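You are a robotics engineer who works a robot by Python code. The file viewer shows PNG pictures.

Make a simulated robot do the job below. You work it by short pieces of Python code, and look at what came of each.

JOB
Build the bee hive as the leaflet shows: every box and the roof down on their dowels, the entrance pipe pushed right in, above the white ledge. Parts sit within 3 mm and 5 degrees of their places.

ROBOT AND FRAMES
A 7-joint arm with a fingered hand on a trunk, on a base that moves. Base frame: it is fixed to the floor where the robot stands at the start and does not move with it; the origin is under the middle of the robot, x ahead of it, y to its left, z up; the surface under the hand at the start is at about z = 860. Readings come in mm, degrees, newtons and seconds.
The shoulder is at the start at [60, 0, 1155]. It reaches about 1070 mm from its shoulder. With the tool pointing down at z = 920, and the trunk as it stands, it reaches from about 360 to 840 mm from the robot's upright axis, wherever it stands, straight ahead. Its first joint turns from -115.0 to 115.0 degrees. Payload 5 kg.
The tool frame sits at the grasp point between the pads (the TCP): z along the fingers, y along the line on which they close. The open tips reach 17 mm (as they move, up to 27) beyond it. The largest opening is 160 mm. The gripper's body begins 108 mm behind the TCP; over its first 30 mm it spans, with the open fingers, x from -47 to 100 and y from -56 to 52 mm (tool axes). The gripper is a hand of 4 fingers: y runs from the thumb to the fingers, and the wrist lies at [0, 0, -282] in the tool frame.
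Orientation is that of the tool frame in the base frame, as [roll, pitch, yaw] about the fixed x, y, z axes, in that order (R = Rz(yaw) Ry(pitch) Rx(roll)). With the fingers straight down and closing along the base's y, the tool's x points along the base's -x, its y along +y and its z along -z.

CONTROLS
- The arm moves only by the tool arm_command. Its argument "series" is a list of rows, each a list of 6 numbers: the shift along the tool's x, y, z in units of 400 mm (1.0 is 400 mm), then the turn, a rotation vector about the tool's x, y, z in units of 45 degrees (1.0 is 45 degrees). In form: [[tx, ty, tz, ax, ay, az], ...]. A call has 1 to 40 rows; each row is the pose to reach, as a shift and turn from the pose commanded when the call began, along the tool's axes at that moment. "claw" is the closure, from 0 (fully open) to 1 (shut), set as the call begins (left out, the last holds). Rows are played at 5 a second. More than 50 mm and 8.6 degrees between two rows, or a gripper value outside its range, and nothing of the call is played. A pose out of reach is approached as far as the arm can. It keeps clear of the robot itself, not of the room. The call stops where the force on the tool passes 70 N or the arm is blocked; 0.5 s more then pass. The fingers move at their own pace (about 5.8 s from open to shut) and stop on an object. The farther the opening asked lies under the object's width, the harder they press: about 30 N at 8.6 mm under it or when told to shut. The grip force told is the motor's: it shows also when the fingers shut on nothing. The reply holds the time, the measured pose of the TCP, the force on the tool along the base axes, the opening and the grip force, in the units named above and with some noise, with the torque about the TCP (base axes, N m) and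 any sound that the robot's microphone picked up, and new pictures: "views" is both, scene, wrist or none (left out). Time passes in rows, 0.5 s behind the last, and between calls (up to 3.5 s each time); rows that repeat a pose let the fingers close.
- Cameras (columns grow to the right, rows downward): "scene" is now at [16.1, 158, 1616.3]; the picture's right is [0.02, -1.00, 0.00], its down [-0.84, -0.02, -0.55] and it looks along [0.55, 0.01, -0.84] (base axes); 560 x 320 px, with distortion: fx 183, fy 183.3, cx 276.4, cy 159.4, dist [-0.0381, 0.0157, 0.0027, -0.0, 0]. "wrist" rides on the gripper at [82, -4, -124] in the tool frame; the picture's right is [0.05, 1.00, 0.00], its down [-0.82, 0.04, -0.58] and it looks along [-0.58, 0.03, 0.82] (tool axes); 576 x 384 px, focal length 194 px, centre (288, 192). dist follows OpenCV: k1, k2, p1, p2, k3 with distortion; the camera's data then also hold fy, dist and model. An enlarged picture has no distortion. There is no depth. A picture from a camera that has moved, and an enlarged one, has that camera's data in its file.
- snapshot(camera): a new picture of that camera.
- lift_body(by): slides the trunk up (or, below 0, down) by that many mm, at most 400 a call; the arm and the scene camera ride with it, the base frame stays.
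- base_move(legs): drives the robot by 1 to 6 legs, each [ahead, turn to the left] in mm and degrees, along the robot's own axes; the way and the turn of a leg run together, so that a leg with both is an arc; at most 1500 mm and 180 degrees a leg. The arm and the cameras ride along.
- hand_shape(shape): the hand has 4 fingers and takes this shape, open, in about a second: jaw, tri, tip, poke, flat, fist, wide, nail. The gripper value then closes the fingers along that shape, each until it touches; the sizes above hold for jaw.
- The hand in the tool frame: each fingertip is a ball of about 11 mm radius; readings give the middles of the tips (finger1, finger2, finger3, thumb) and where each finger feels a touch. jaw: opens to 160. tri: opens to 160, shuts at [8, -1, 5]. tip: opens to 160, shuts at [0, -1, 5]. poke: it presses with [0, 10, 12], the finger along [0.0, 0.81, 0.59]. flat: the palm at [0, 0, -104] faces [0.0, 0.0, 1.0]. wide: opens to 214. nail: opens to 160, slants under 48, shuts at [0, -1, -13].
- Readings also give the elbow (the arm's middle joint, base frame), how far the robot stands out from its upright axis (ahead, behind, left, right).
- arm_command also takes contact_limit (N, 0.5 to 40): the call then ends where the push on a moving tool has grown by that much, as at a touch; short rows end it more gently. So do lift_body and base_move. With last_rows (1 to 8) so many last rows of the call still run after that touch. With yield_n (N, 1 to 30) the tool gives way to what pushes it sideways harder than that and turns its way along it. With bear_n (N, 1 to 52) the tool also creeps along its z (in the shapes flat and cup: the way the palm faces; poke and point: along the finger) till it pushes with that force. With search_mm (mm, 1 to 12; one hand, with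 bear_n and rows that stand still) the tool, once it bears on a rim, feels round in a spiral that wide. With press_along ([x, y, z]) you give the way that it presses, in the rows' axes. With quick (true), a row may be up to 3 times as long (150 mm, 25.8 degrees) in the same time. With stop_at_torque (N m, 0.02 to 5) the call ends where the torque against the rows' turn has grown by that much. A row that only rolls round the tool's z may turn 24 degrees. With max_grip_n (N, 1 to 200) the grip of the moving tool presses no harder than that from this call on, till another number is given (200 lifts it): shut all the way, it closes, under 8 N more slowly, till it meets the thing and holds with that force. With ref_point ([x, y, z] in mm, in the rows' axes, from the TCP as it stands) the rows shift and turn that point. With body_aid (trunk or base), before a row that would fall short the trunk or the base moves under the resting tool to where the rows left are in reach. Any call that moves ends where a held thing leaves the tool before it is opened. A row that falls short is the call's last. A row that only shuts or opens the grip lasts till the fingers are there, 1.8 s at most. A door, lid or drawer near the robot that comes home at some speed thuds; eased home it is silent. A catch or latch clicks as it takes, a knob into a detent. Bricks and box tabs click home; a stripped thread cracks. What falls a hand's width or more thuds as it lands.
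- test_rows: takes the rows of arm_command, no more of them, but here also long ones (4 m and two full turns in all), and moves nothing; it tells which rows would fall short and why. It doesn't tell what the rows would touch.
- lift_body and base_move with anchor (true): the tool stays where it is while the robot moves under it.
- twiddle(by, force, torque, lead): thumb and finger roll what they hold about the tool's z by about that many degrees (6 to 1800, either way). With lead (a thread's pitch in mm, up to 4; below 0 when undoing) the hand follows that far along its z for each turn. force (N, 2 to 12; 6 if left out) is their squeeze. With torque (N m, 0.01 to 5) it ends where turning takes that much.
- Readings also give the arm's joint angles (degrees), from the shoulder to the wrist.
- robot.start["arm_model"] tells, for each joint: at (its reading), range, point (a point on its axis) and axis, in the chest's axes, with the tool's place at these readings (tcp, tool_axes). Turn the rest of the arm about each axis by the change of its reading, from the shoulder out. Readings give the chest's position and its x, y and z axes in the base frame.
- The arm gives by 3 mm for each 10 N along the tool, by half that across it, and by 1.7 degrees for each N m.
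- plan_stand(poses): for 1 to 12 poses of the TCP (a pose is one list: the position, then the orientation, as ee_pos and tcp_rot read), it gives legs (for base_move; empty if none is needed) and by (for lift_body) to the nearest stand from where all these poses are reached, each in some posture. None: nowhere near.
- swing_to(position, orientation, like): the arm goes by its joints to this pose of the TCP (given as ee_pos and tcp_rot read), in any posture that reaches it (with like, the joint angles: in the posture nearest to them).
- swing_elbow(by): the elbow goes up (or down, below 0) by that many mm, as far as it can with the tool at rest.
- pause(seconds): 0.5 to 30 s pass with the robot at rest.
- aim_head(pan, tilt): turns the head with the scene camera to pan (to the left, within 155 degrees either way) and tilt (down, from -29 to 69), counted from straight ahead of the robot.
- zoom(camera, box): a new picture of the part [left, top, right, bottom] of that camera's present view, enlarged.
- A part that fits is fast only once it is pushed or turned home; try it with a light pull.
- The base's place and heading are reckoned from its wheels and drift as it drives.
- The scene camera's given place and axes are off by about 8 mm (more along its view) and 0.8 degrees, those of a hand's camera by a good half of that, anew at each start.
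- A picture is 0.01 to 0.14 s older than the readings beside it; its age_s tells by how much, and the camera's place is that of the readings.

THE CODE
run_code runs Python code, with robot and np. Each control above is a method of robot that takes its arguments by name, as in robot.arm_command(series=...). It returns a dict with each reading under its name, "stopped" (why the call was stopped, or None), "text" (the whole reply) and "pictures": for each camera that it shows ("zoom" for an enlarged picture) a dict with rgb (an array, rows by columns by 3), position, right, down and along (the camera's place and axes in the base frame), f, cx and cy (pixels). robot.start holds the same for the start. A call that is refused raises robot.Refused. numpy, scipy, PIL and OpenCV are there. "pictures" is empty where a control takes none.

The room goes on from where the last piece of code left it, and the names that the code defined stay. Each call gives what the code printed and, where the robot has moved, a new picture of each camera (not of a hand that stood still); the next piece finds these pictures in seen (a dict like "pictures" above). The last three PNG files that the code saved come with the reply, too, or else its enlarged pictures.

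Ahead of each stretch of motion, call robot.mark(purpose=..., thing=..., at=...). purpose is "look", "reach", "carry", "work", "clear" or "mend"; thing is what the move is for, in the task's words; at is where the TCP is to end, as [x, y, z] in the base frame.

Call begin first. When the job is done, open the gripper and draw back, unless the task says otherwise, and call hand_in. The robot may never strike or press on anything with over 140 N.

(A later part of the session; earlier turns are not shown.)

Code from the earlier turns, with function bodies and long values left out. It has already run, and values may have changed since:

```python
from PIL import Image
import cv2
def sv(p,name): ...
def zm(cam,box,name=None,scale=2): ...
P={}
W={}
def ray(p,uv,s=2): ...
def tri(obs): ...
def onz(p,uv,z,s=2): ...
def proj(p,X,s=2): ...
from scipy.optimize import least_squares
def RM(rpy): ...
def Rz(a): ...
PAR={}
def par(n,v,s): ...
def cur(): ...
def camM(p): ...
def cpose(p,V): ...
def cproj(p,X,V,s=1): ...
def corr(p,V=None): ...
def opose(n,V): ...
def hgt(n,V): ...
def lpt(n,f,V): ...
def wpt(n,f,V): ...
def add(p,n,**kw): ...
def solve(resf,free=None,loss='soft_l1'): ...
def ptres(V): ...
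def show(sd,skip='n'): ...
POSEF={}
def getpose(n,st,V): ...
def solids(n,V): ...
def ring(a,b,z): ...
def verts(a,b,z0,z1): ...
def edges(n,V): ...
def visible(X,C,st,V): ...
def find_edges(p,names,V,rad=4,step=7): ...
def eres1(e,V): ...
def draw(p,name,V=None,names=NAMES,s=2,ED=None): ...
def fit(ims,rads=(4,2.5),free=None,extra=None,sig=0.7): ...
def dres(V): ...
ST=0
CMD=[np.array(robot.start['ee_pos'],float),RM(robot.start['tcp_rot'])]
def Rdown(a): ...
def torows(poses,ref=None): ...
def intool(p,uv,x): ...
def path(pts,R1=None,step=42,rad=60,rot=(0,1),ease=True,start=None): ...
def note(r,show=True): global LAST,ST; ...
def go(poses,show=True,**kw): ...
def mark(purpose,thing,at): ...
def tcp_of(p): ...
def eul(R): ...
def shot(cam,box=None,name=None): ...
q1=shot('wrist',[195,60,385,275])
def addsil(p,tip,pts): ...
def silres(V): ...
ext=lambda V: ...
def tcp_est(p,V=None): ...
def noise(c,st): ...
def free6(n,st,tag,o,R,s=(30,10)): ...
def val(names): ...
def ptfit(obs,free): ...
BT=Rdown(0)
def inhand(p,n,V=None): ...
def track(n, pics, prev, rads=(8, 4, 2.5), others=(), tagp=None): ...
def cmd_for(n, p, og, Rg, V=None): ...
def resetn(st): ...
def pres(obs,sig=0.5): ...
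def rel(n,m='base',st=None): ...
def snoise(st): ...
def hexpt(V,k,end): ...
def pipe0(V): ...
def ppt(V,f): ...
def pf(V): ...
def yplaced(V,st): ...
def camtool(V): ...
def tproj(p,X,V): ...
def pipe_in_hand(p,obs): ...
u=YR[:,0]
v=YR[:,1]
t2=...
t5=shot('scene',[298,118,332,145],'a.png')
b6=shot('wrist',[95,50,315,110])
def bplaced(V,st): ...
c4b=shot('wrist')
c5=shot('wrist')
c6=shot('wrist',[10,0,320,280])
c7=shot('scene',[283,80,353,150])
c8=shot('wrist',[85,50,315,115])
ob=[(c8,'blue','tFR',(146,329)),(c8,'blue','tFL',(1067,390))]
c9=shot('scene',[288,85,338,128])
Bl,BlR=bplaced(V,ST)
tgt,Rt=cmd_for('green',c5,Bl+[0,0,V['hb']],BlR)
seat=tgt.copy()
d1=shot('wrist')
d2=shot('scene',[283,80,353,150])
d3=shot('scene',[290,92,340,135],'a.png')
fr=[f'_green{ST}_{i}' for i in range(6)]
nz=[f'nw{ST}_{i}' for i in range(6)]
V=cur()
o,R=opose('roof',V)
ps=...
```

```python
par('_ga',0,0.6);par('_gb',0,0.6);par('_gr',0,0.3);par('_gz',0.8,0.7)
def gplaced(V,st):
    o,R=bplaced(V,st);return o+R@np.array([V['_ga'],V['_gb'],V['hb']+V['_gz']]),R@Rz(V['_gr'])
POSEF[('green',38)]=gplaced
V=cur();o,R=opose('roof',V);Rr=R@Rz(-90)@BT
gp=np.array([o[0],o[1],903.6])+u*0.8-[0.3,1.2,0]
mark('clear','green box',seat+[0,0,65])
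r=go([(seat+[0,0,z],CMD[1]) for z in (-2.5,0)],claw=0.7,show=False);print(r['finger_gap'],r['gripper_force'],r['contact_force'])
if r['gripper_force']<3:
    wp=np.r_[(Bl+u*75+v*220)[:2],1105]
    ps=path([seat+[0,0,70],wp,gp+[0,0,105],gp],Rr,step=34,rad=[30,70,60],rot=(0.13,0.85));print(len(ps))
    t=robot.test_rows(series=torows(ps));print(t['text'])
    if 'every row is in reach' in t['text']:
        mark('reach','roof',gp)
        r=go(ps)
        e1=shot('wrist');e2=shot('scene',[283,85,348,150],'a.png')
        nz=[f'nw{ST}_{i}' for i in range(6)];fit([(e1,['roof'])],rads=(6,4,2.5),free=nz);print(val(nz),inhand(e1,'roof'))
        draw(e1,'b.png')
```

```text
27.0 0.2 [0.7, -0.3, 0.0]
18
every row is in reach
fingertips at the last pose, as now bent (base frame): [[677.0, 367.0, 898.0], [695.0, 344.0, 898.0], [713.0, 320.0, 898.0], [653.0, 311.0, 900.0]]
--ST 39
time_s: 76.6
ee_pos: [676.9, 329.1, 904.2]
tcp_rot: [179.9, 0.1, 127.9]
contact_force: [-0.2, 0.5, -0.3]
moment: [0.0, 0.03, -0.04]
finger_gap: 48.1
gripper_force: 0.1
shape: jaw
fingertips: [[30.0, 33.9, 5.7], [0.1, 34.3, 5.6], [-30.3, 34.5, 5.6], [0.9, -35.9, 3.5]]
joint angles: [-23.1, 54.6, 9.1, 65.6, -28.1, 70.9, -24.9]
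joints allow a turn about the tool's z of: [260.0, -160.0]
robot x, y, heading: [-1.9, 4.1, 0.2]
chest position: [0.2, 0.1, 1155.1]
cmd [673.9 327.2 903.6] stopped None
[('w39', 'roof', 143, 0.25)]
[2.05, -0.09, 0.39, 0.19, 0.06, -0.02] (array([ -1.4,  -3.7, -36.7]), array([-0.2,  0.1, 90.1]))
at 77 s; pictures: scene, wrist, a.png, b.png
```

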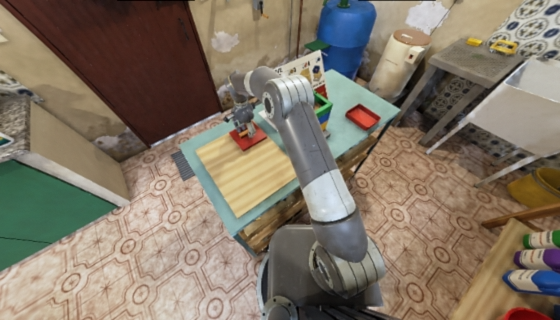

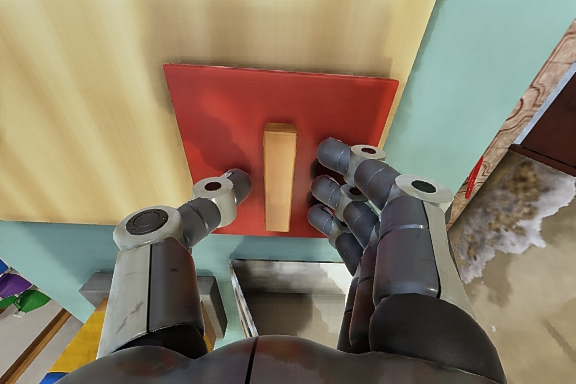

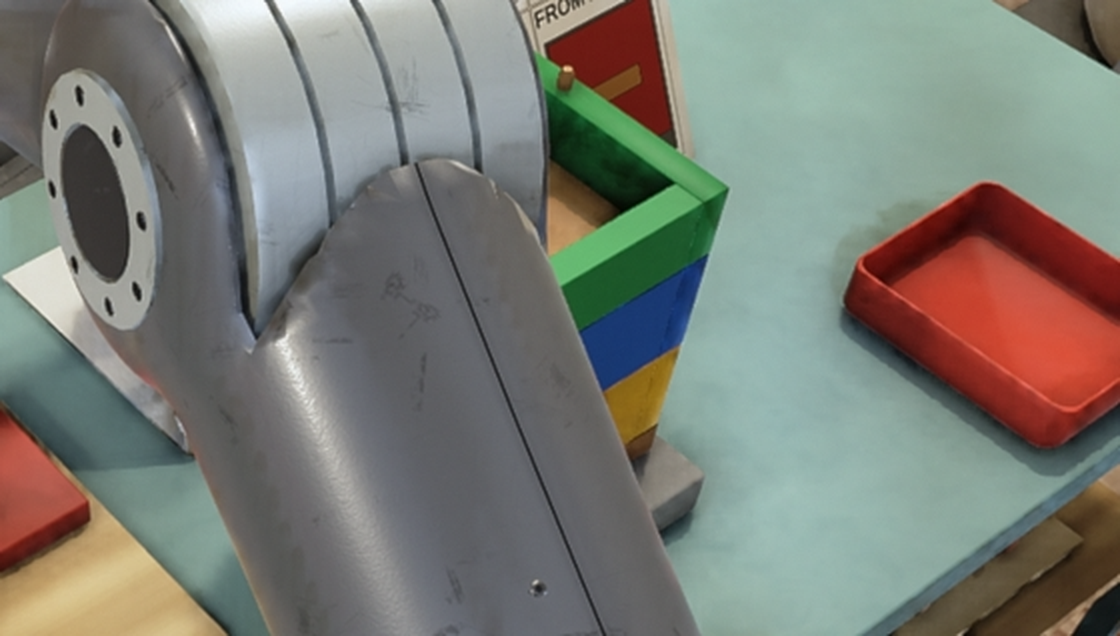

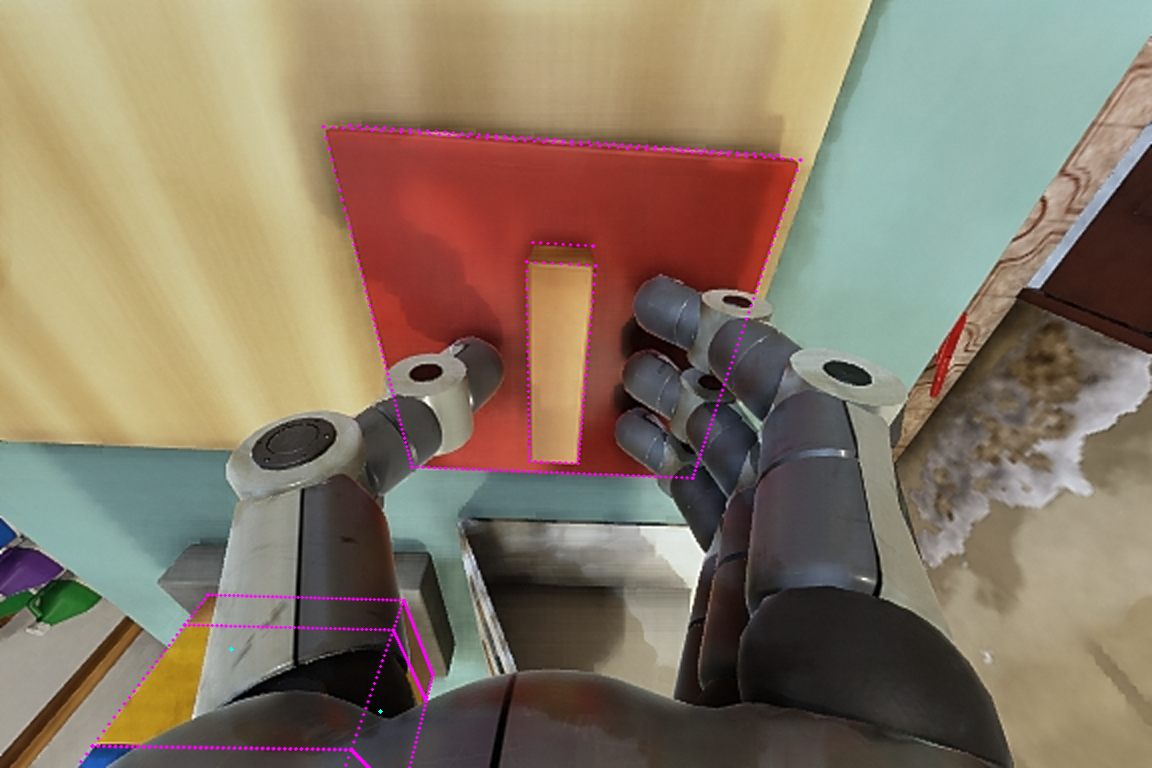

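```python
tgt=CMD[0]+CMD[1]@BT.T@np.array([-1.3,-3.0,-1.0])
mark('reach','roof',tgt)
r=go([(tgt,CMD[1])]*7,claw=1,max_grip_n=22,show=False);print(r['finger_gap'],r['gripper_force'],r['contact_force'],r.get('touch'))
if r['gripper_force']>14:
    tgt=CMD[0]+[0,0,25];mark('carry','roof',tgt)
    r=go([(CMD[0]+[0,0,z],CMD[1]) for z in (4,12,20,25)])
    e3=shot('wrist');e4=shot('wrist',[145,50,420,250]);track('roof',[e3,e4],e1)
    draw(e4,'a.png')
```

```text
20.3 3.0 [-0.9, -0.6, 5.3] [[29.7, 12.8, 5.6], [-0.4, 13.0, 6.0], [-29.7, 12.9, 5.2], [0.1, -22.5, 17.5]]
at 78 s; pictures: scene, wrist
```

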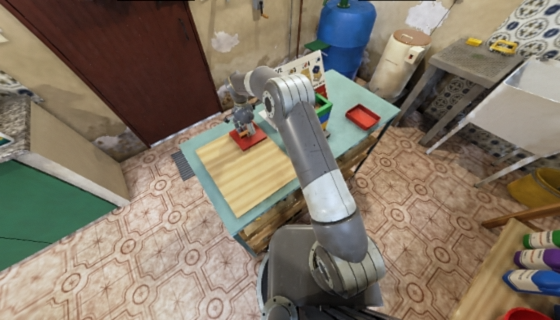

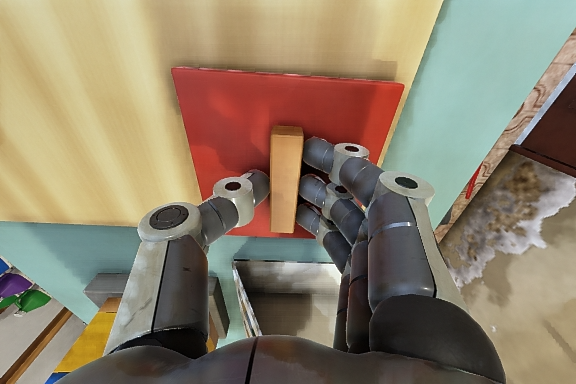

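```python
tgt=CMD[0]+[0,0,2.2]
mark('reach','roof',tgt)
r=go([(tgt,CMD[1])]*2,claw=1)
tc=r.get('touch')
if r['gripper_force']>16 and tc[3] is not None and tc[3][2]<9:
    tgt=CMD[0]+[0,0,22];mark('carry','roof',tgt)
    r=go([(CMD[0]+[0,0,z],CMD[1]) for z in (4,11,18,22)])
e3=shot('wrist');e4=shot('wrist',[145,50,420,250]);track('roof',[e3,e4],e1,rads=(12,8,4,2.5))
draw(e4,'a.png')
```

```text
--ST 41
time_s: 79.0
ee_pos: [670.9, 327.1, 904.3]
tcp_rot: [179.9, 0.1, 127.9]
contact_force: [-0.4, 0.0, -2.0]
moment: [-0.02, 0.03, -0.03]
finger_gap: 19.0
gripper_force: 21.8
shape: jaw
fingertips: [[29.9, 21.8, 6.0], [-0.2, 21.4, 6.5], [-29.6, 21.3, 6.8], [-0.3, -18.3, 4.4]]
touch: [[30.4, 13.5, 5.5], [0.1, 12.2, 5.4], [-29.8, 13.5, 6.4], [0.6, -9.7, 4.8]]
joint angles: [-23.0, 53.9, 9.2, 67.1, -27.9, 70.1, -24.4]
joints allow a turn about the tool's z of: [260.0, -160.0]
robot x, y, heading: [-1.9, 4.1, 0.2]
chest position: [0.3, 0.2, 1154.9]
cmd [670.7 326.3 904.8] stopped None
--ST 42
time_s: 80.3
ee_pos: [672.6, 326.4, 926.8]
tcp_rot: [179.9, 0.1, 127.9]
contact_force: [1.2, 0.3, -1.3]
moment: [0.0, 0.0, 0.04]
finger_gap: 18.2
gripper_force: 22.1
shape: jaw
fingertips: [[29.9, 21.8, 6.0], [-0.2, 21.4, 6.5], [-29.6, 21.3, 6.8], [0.1, -18.7, 4.1]]
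touch: [[31.0, 12.1, 6.3], [0.0, 13.0, 5.6], [-30.4, 13.1, 6.1], [0.5, -9.3, 5.5]]
joint angles: [-23.1, 52.2, 9.2, 66.7, -28.3, 72.5, -25.5]
joints allow a turn about the tool's z of: [270.0, -160.0]
robot x, y, heading: [-1.9, 4.1, 0.2]
chest position: [0.4, 0.3, 1155.1]
cmd [670.7 326.3 926.8] stopped None
[('w42', 'roof', 140, 0.3), ('w42', 'roof', 224, 0.28)]
pose [672.18, 327.89, 890.18, -0.23, 0.16, 38.21] in hand [0.4, 0.52, -36.57] [-0.34, 0.29, 90.13] noise []
at 80 s; pictures: scene, wrist, a.png
```

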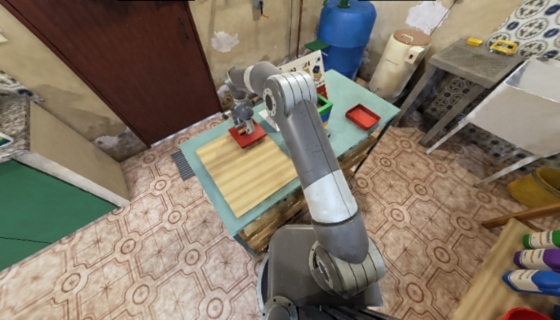

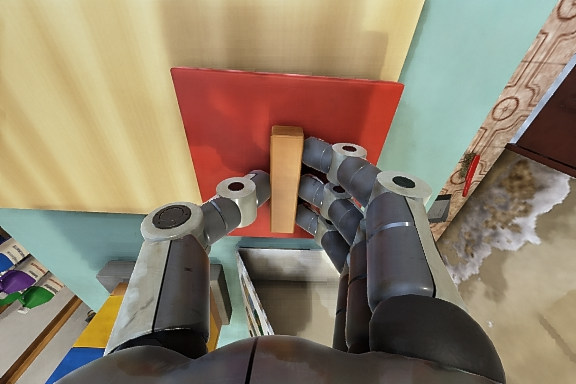

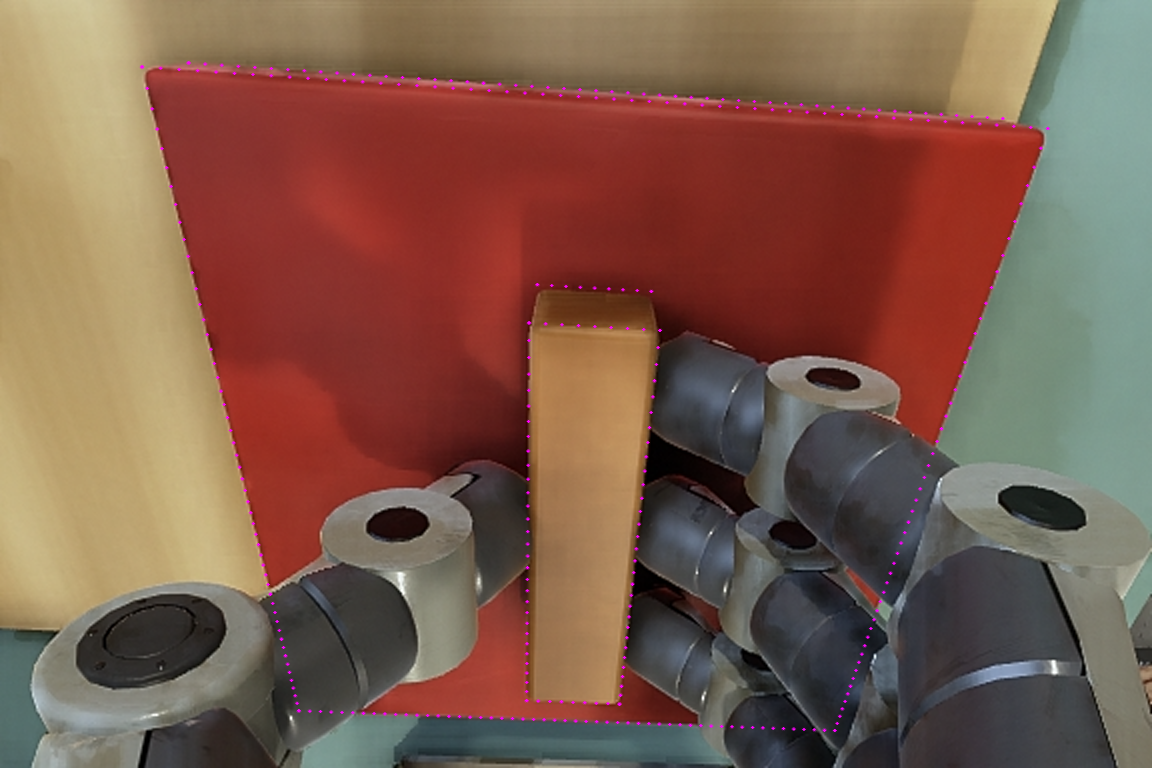

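```python
V=cur();Go,GR=gplaced(V,ST)
tgt,Rt=cmd_for('roof',e3,Go+[0,0,V['hg']+18.5],GR);print(tgt,eul(Rt),tcp_est(e3)[0]-CMD[0])
tgt=tgt+v*0.8
ps=path([CMD[0]+[0,0,70]-u*20,tgt+v*185+u*30+[0,0,20],tgt+[0,0,20],tgt],Rt,step=32,rad=[55,50,18],rot=(0.1,0.7));print(len(ps))
loc=np.array([GR.T@(p-Go)-[0,0,36.6+V['hg']] for p,_ in ps]);print(loc)
if all(l[2]>17 or l[1]>165 for l in loc):
    mark('carry','roof',tgt)
    r=go(ps)
    e5=shot('wrist');e6=shot('wrist',[145,30,420,250]);e7=shot('scene',[280,72,355,147]);e8=shot('scene',[283,78,341,125])
    track('roof',[e5,e6],e3,rads=(8,4,2.5));rel('roof','green')
    draw(e6,'a.png');draw(e8,'b.png')
```

```text
[ 706.8    3.4 1123.6] [179.8  -0.2 127.8] [ 0.8  1.4 -0. ]
17
[[ 165.5  275.9 -166.9]
 [ 158.5  275.3 -144.3]
 [ 146.7  271.  -116.1]
 [ 132.1  262.7  -90.3]
 [ 115.2  250.7  -67.5]
 [  97.5  237.4  -46. ]
 [  79.9  224.2  -24.4]
 [  62.2  210.9   -2.9]
 [  44.9  195.7   17.6]
 [  30.6  172.9   32.2]
 [  21.6  144.2   38.2]
 [  16.4  113.8   38.5]
 [  11.4   83.3   38.5]
 [   6.4   52.9   38.5]
 [   1.4   22.4   38.5]
 [  -1.9    2.1   30.1]
 [  -2.2    0.3   18.5]]
--ST 43
time_s: 84.1
ee_pos: [705.5, 4.6, 1123.3]
tcp_rot: [179.9, 0.0, 127.9]
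contact_force: [0.5, 1.0, -2.9]
moment: [-0.01, 0.05, -0.01]
finger_gap: 18.2
gripper_force: 22.2
shape: jaw
fingertips: [[29.9, 21.8, 6.0], [-0.2, 21.4, 6.5], [-29.6, 21.3, 6.8], [0.1, -18.7, 4.1]]
touch: [[30.3, 12.4, 5.8], [-0.1, 13.3, 5.7], [-30.5, 13.2, 6.2], [0.4, -9.7, 5.0]]
joint angles: [2.4, 34.8, 4.5, 67.7, -30.2, 92.7, -63.8]
joints allow a turn about the tool's z of: [320.0, -120.0]
robot x, y, heading: [-1.9, 4.1, 0.2]
chest position: [0.3, -0.1, 1155.1]
cmd [ 706.3    4.  1123.6] stopped None
[('w43', 'roof', 141, 0.46), ('w43', 'roof', 214, 0.24)]
pose [705.0, 3.87, 1086.62, -0.17, 0.33, 38.11] in hand [0.28, 0.54, -36.55] [-0.33, 0.34, 90.19] noise []
roof on green [-3.33, 1.05, 18.09] [-0.17, 0.33, -0.01]
at 84 s; pictures: scene, wrist, a.png, b.png
```

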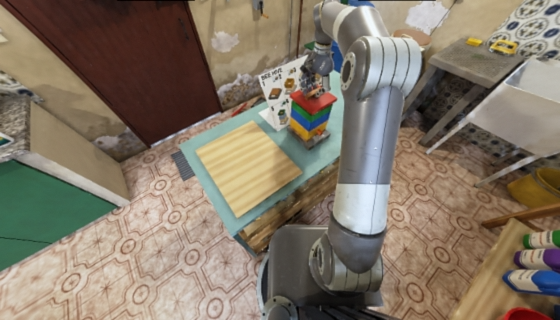

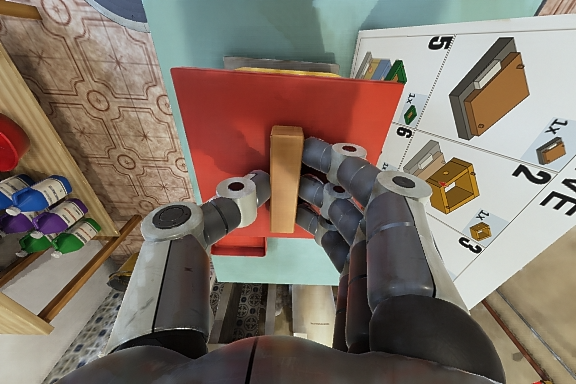

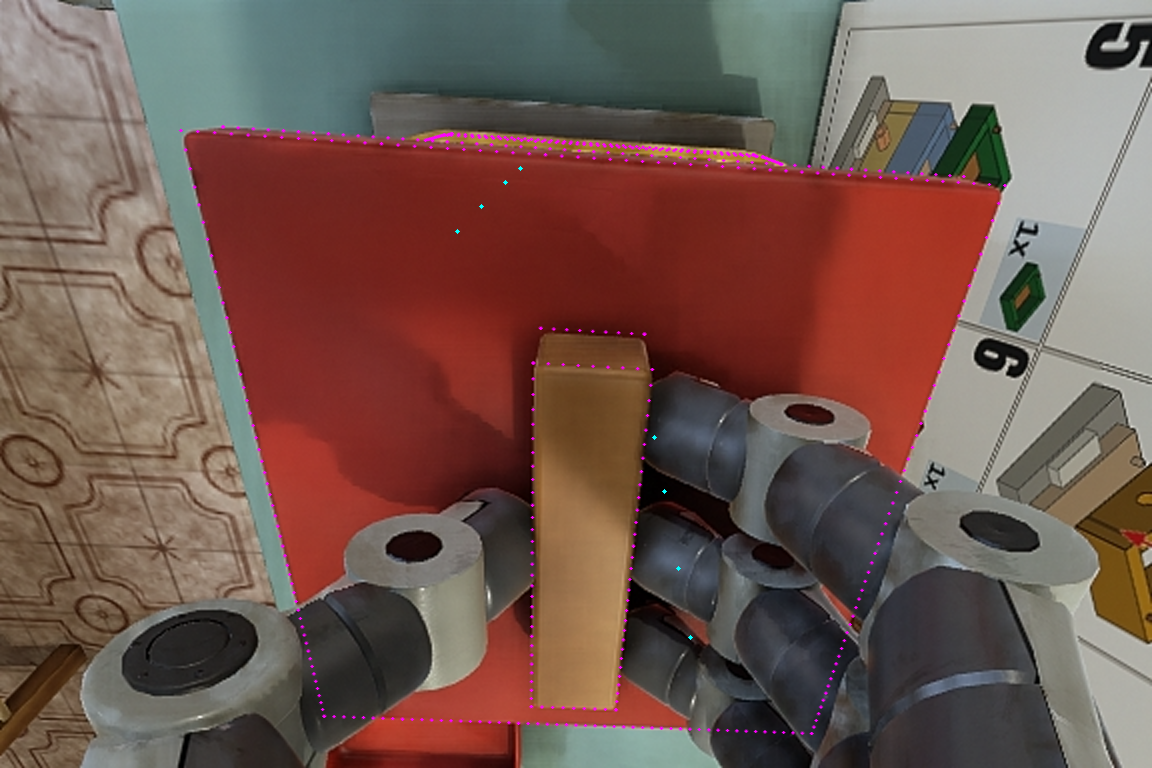

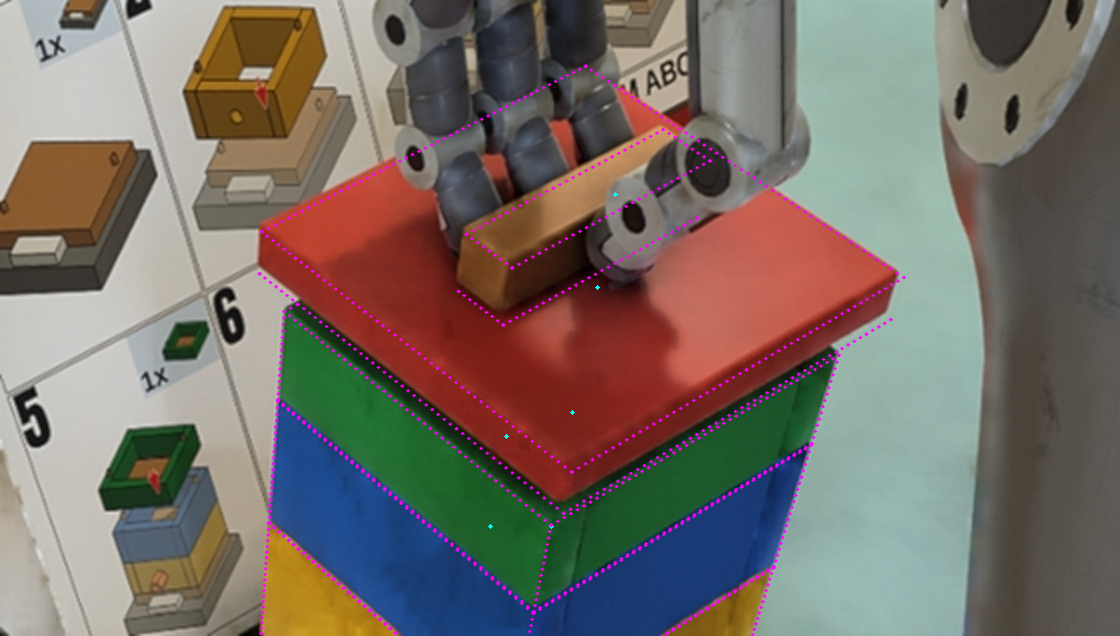

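```python
par('rho',1.5,1);par('rhoh',1.5,1)
_eres1=eres1
def eres1(e,V):
    p,n,I,T,U,N=e
    if n!='roof': return _eres1(e,V)
    o,R=getpose(n,p['st'],V);E=edges(n,V)[I];X=E[:,0]+(E[:,1]-E[:,0])*T[:,None]
    mid=(E[:,0]+E[:,1])/2;n2=mid*[1,1,0];n2/=np.linalg.norm(n2,axis=1)[:,None]
    n1=np.outer(np.where((I//4)%2==0,1,-1),[0,0,1.]);rho=np.where(I<8,V['rho'],V['rhoh'])[:,None]
    w=(cpose(p,V)[0]-o)@R-X;a=(w*n1).sum(1);b=(w*n2).sum(1);h=np.hypot(a,b);a/=h;b/=h
    crease=(a>0)&(b>0)
    nn=np.where(crease[:,None],(n1+n2)/np.sqrt(2),np.abs(b)[:,None]*n1+np.abs(a)[:,None]*n2)
    X=(X-rho*(n1+n2)+rho*nn)@R.T+o
    return ((cproj(p,X,V)-U)*N).sum(1)*np.where(crease,0.25,1)
fr=[f'_roof43_{i}' for i in range(6)];nz=[f'nw43_{i}' for i in range(6)]
for k in nz[:3]: PAR[k][2]=2
ob=[(e8,'roof','tBL',(259,227)),(e8,'roof','tFR',(900,271)),(e8,'roof','bFL',(563,503)),(e8,'roof','bBL',(259,264))]
fit([(e5,['roof']),(e6,['roof'])],rads=(5,),free=fr+nz,extra=pres(ob,0.3));rel('roof','green')
dims=['RW','rh','HL','HW','HH','rho','rhoh']
ims=[(P['roof'],['roof']),(W['roof'],['roof']),(q1,['roof']),(e5,['roof']),(e6,['roof']),(e7,['roof','green','blue','yel']),(e8,['roof','green','blue'])]
sd=fit(ims,rads=(5,3,3),free=fr+nz+snoise(43)+dims+['roofx','roofy','roofa','_ga','_gb','_gr','_gz']);print(val(dims),val(nz),val(['_ga','_gb','_gr','_gz']));rel('roof','green');print([round(sd[k],2) for k in fr])
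e9=shot('wrist',[210,45,360,95])
draw(e9,'a.png');draw(e8,'b.png')
```

```text
[('w43', 'roof', 142, 0.41), ('w43', 'roof', 221, 0.3)]
roof on green [0.24, -1.33, 17.63] [0.12, 0.49, 0.08]
[('s0', 'roof', 203, 0.17), ('w0', 'roof', 222, 0.21), ('w1', 'roof', 117, 0.29), ('w43', 'roof', 140, 0.26), ('w43', 'roof', 216, 0.28), ('s43', 'roof', 92, 0.21), ('s43', 'green', 63, 0.26), ('s43', 'blue', 64, 0.23), ('s43', 'yel', 60, 0.25), ('s43', 'roof', 153, 0.14), ('s43', 'green', 106, 0.22), ('s43', 'blue', 81, 0.4)]
[151.27, 16.96, 87.23, 21.03, 21.82, 0.0, -1.28] [4.61, 0.47, -2.68, 0.07, -0.05, -0.11] [0.19, -0.03, -0.03, 0.65]
roof on green [0.48, -1.64, 15.38] [-0.03, 0.39, -0.17]
[np.float64(1.02), np.float64(0.25), np.float64(0.86), np.float64(0.08), np.float64(0.1), np.float64(0.1)]
at 84 s; pictures: a.png, b.png
```

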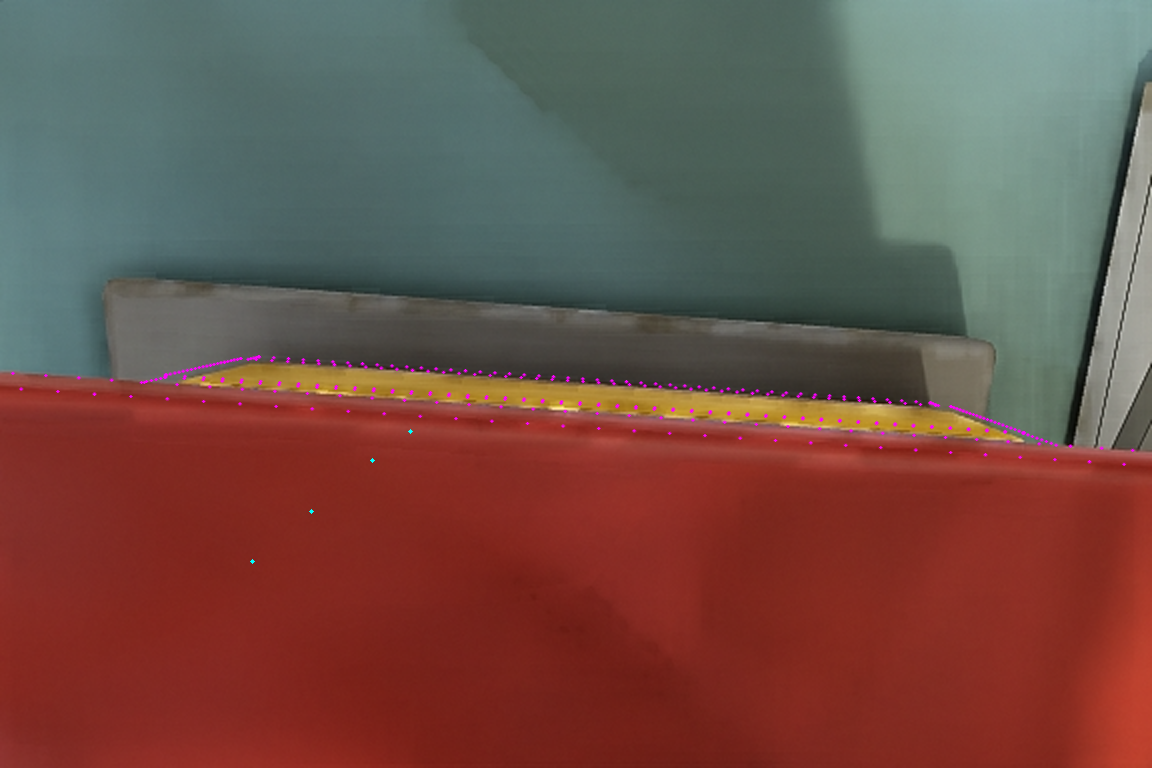

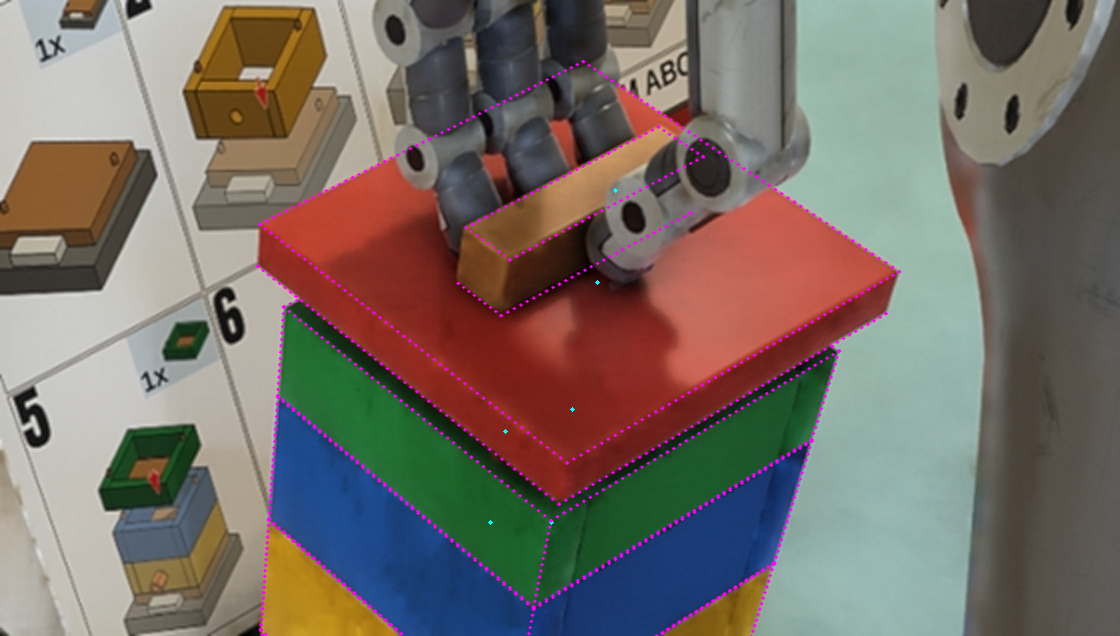

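```python
PAR['nw43_2'][2]=0.5
for k in nz[:2]: PAR[k][2]=1.5
ob=[(e9,'yel','bFL',(246,363)),(e9,'yel','bBL',(937,408))]
ims2=ims[3:]
ED=[e for p,ns in ims2 for e in find_edges(p,ns,cur(),3)]
s,sd=solve(lambda V:np.concatenate([eres1(e,V)/1.5 for e in ED]+[pres(ob,1.0)(V)]),fr+nz+snoise(43),loss='linear');print(val(nz),pres(ob,1)(cur()));rel('roof','green');print([round(float(sd[k]),2) for k in fr])
e10=shot('wrist',[222,55,262,80]);e11=shot('wrist',[308,58,348,83])
draw(e10,'a.png');draw(e11,'b.png');draw(e8,'c.png')
```

```text
[2.93, 0.49, -1.2, 0.21, -0.27, -0.11] [-2.5  0.6  5.   1.7]
roof on green [-0.1, -0.69, 16.71] [0.01, 0.28, -0.17]
[0.33, 0.18, 0.31, 0.11, 0.12, 0.12]
at 84 s; pictures: a.png, b.png, c.png
```

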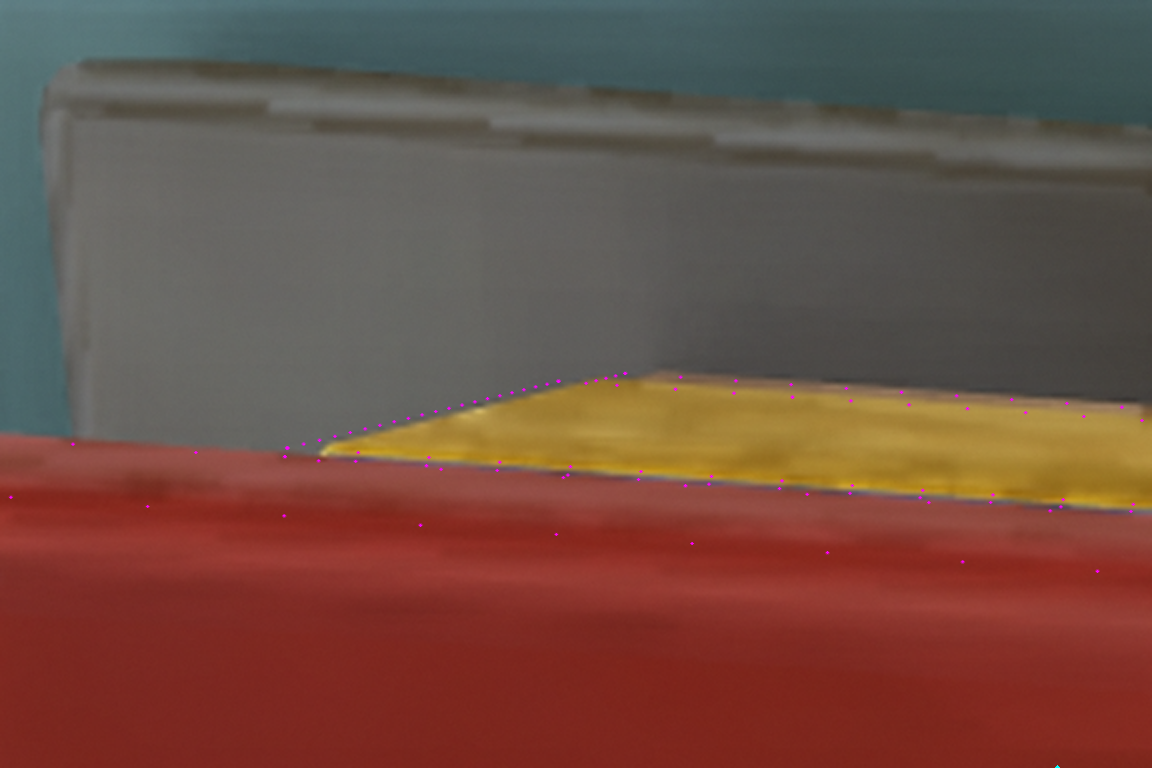

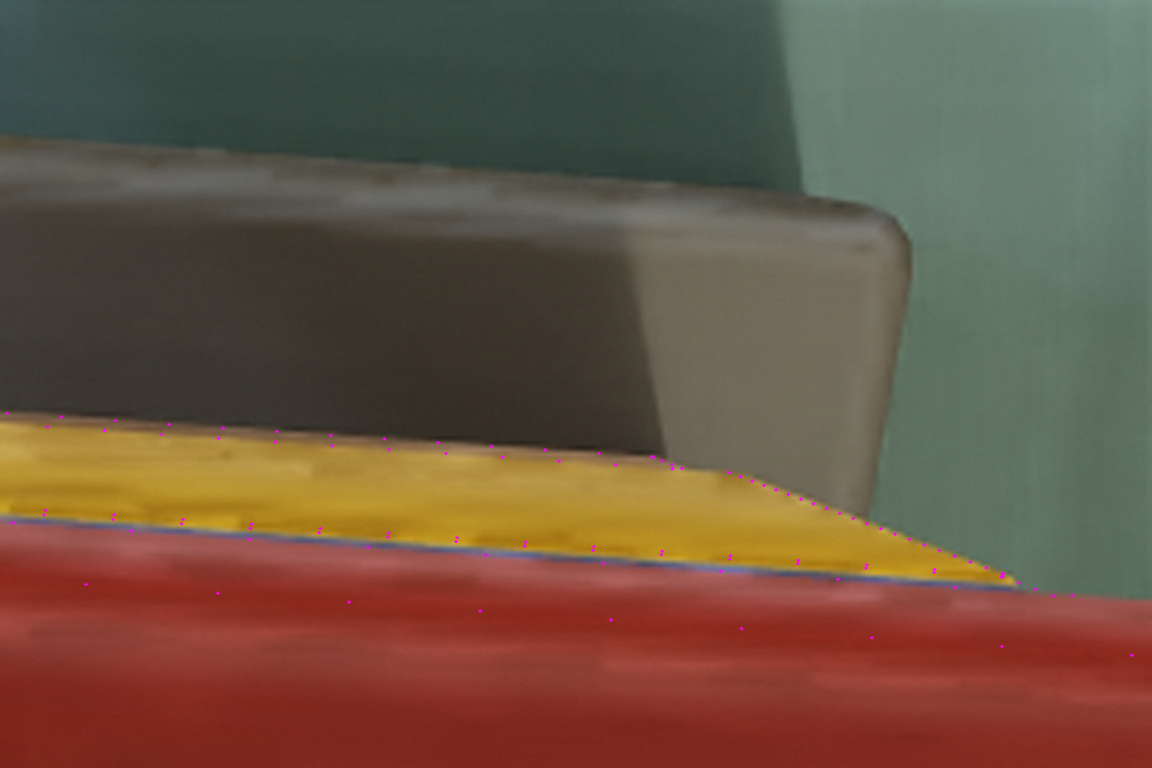

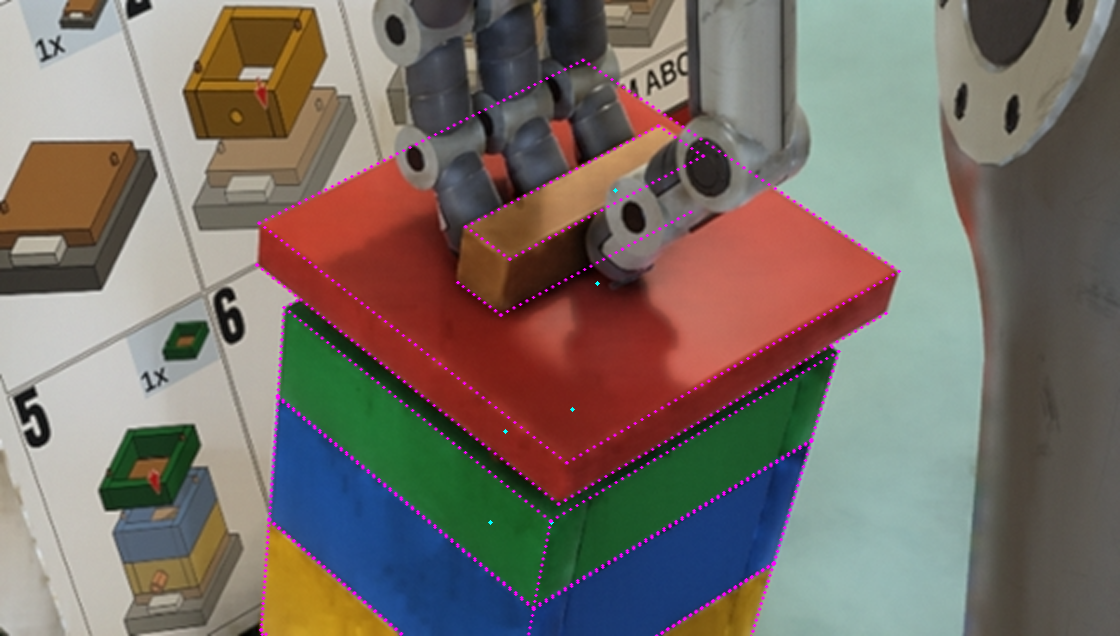

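```python
V=cur();Go,GR=gplaced(V,ST);tgt,Rt=cmd_for('roof',e5,Go+[0,0,V['hg']]+0.3*u,GR);seat=tgt.copy();print(tgt)
mark('carry','roof',tgt)
r=go([(tgt+[0,0,z],Rt) for z in (13.5,10,6.5,3,0,-2.5,-5)],contact_limit=14)
f1=shot('wrist');f2=shot('scene',[280,72,355,147],'b.png');f3=shot('scene',[283,78,341,125],'a.png')
track('roof',[f1],e5,rads=(5,3))
fr=[f'_roof{ST}_{i}' for i in range(6)];nz=[f'nw{ST}_{i}' for i in range(6)]
for k in nz[:2]: PAR[k][2]=2
fit([(f1,['roof']),(f2,['roof','green','blue','yel']),(f3,['roof','green','blue'])],rads=(7,4,3),free=fr+nz+snoise(ST),sig=1.2);print(val(nz));rel('roof','green')
```

```text
[ 706.1    4.7 1106.9]
--ST 44
time_s: 85.8
ee_pos: [705.8, 5.2, 1106.2]
tcp_rot: [179.5, -0.2, 128.0]
contact_force: [0.4, 0.1, 3.4]
moment: [-0.09, 0.02, 0.01]
finger_gap: 18.0
gripper_force: 21.4
shape: jaw
fingertips: [[29.9, 21.8, 6.0], [-0.2, 21.4, 6.5], [-29.6, 21.3, 6.8], [0.1, -18.7, 4.1]]
touch: [[30.3, 13.1, 6.0], [-0.2, 13.4, 6.3], [-30.2, 13.0, 5.7], [-0.8, -11.1, 5.4]]
joint angles: [2.7, 35.2, 4.8, 69.3, -28.8, 89.7, -62.6]
joints allow a turn about the tool's z of: [320.0, -120.0]
robot x, y, heading: [-1.9, 4.1, 0.2]
chest position: [-0.3, 0.0, 1155.2]
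cmd [ 706.1    4.7 1101.9] stopped None
[('w44', 'roof', 142, 0.29)]
pose [707.4, 4.68, 1069.38, -0.28, -0.17, 38.35] in hand [0.73, 0.7, -36.53] [-0.51, 0.22, 90.35] noise []
[('w44', 'roof', 142, 0.34), ('s44', 'roof', 88, 0.21), ('s44', 'green', 32, 0.16), ('s44', 'blue', 65, 0.28), ('s44', 'yel', 60, 0.18), ('s44', 'roof', 149, 0.18), ('s44', 'green', 56, 0.2), ('s44', 'blue', 82, 0.45)]
[2.42, 0.79, -0.51, 0.05, 0.02, -0.08]
roof on green [1.13, -0.41, 0.42] [0.02, -0.04, -0.01]
at 86 s; pictures: scene, wrist, b.png, a.png
```

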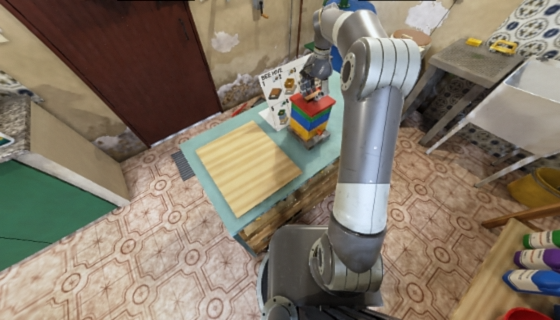

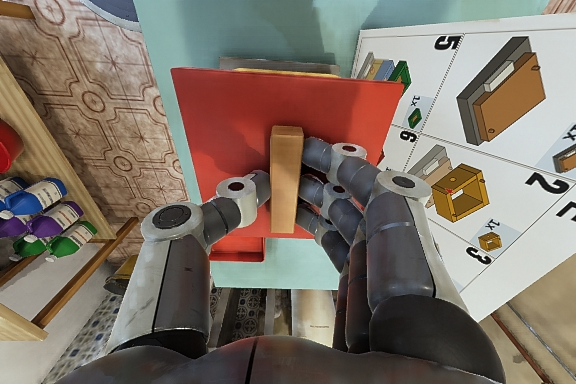

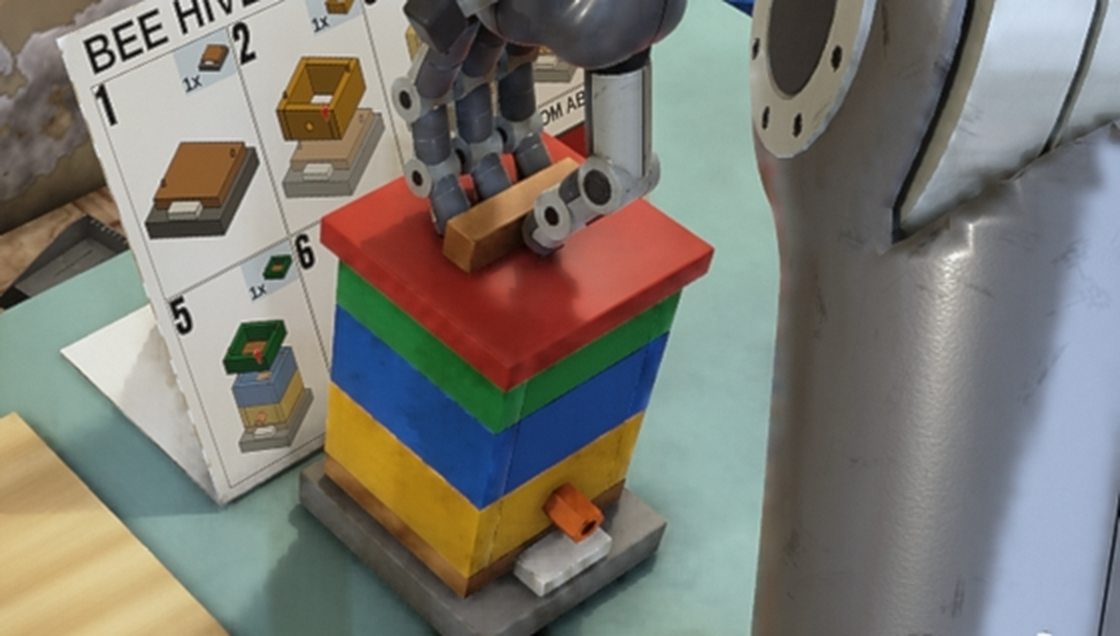

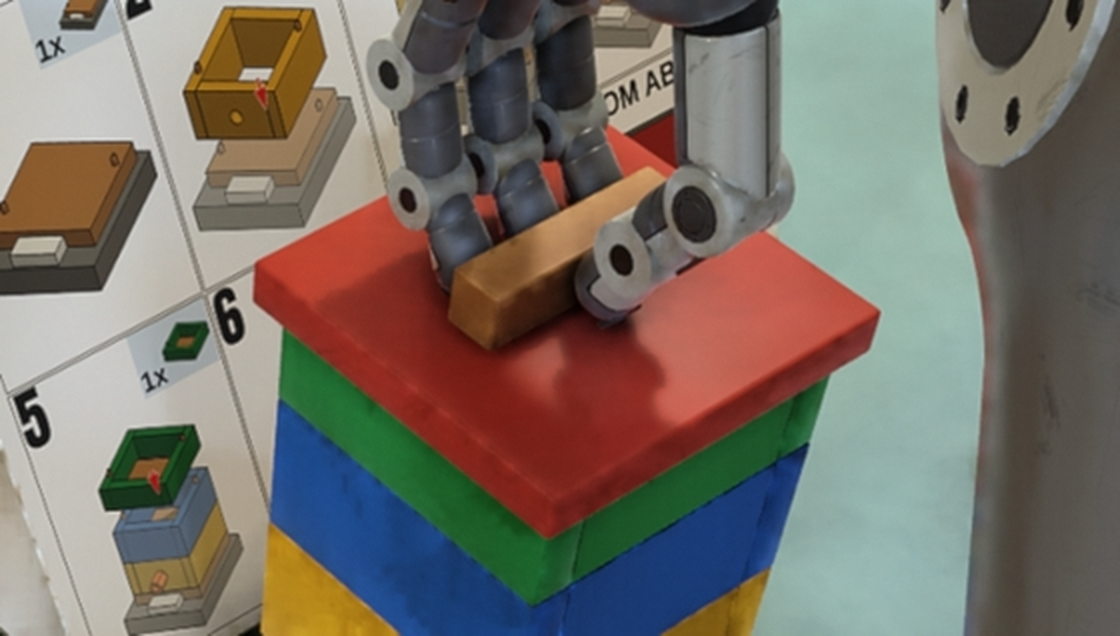

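```python
tgt=CMD[0]+[0,0,-5]
mark('work','roof',tgt)
r=go(path([tgt],step=2.6,ease=False),contact_limit=18,show=False);print(r['ee_pos'],r['contact_force'],r['stopped'])
f4_=shot('scene',[283,78,341,125]);f5_=shot('scene',[298,118,332,145]);f6=shot('scene',[309,126,327,140],'a.png')
fr=free6('roof',ST,'rP',*getpose('roof',ST-1,cur()),s=(0.7,0.5))
fit([(f4_,['roof','green','blue']),(f5_,['blue','yel'])],rads=(4,3),free=fr+snoise(ST),sig=1.2);rel('roof','green')
```

```text
[705.6, 5.1, 1105.9] [0.8, 0.3, 16.8] None
[('s45', 'roof', 156, 0.23), ('s45', 'green', 57, 0.48), ('s45', 'blue', 82, 0.55), ('s45', 'blue', 108, 0.46), ('s45', 'yel', 160, 0.39)]
roof on green [1.18, -0.72, 0.01] [0.02, 0.15, -0.21]
at 87 s; pictures: scene, wrist, a.png
```

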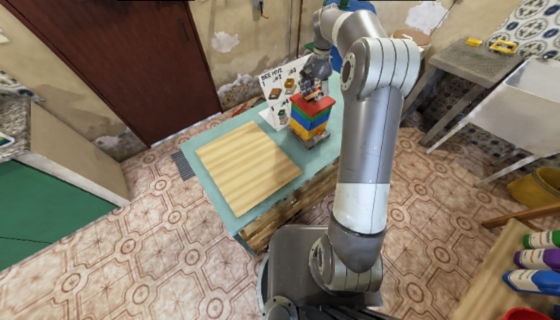

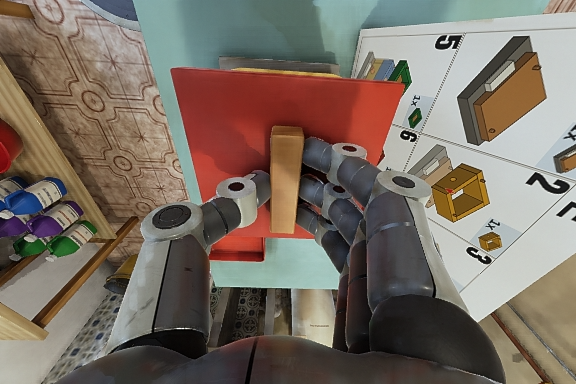

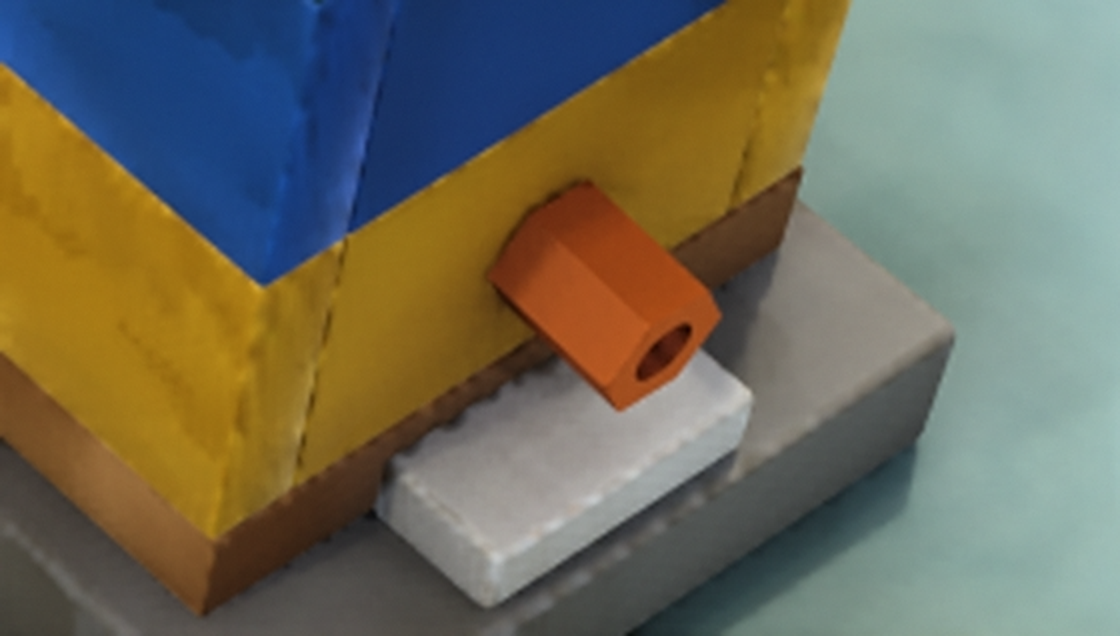

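```python
V=cur();Yo,YR=yplaced(V,ST);hc2=Yo+YR@np.array([-V['W']/2,0,28.0])
PP={'t2':(t2,{(1,1):(617,196),(2,1):(566,193),(0,1):(649,178),(3,1):(546,172),(5,1):(627,157),(4,1):(578,155),(1,0):(615,295),(2,0):(568,291),(0,0):(645,274),(3,0):(551,268)}),
'b6':(b6,{(2,1):(622,135),(1,1):(708,143),(0,1):(765,158),(3,1):(609,141),(2,0):(641,350),(1,0):(717,356),(0,0):(771,357)}),
't5':(t5,{(2,0):(646,252),(1,0):(611,274),(0,0):(579,323),(2,1):(742,335),(1,1):(699,360),(3,1):(752,353),(5,1):(675,425)}),
'c8':(c8,{(2,1):(700,143),(1,1):(767,149),(0,1):(808,159),(1,0):(772,316),(0,0):(811,317),(2,0):(714,311)}),
'f6':(f6,{(2,0):(585,180),(1,0):(534,214),(0,0):(491,276),(2,1):(707,289),(1,1):(650,323),(0,1):(607,388),(3,1):(721,316),(5,1):(619,412)})}
for keys in (('t2','b6','t5'),('c8','f6'),tuple(PP)):
    def f(x):
        R=YR@RM(x[3:]);o=hc2+YR@x[:3]
        return np.concatenate([cproj(PP[n][0],o+R@ppt(V,k),V)-np.array(uv)/2 for n in keys for k,uv in PP[n][1].items()])
    s=least_squares(f,np.zeros(6));print(keys,np.round(s.x,2).tolist(),np.sqrt(np.mean(s.fun**2)))
a=cv2.resize(t5['rgb'],None,fx=2,fy=2,interpolation=cv2.INTER_CUBIC)[150:600,350:900];b=cv2.resize(f5_['rgb'],None,fx=2,fy=2,interpolation=cv2.INTER_CUBIC)[150:600,350:900]
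Image.fromarray(np.hstack([a,b])).save('a.png')
```

```text
('t2', 'b6', 't5') [-1.04, 0.04, -0.93, -0.27, -2.74, -1.5] 0.7455639491717835
('c8', 'f6') [-0.71, -0.17, -2.1, 0.25, -2.47, -1.32] 0.734355801430461
('t2', 'b6', 't5', 'c8', 'f6') [-0.92, -0.04, -1.46, -0.11, -2.61, -1.46] 0.8386686168427357
at 87 s; pictures: a.png
```

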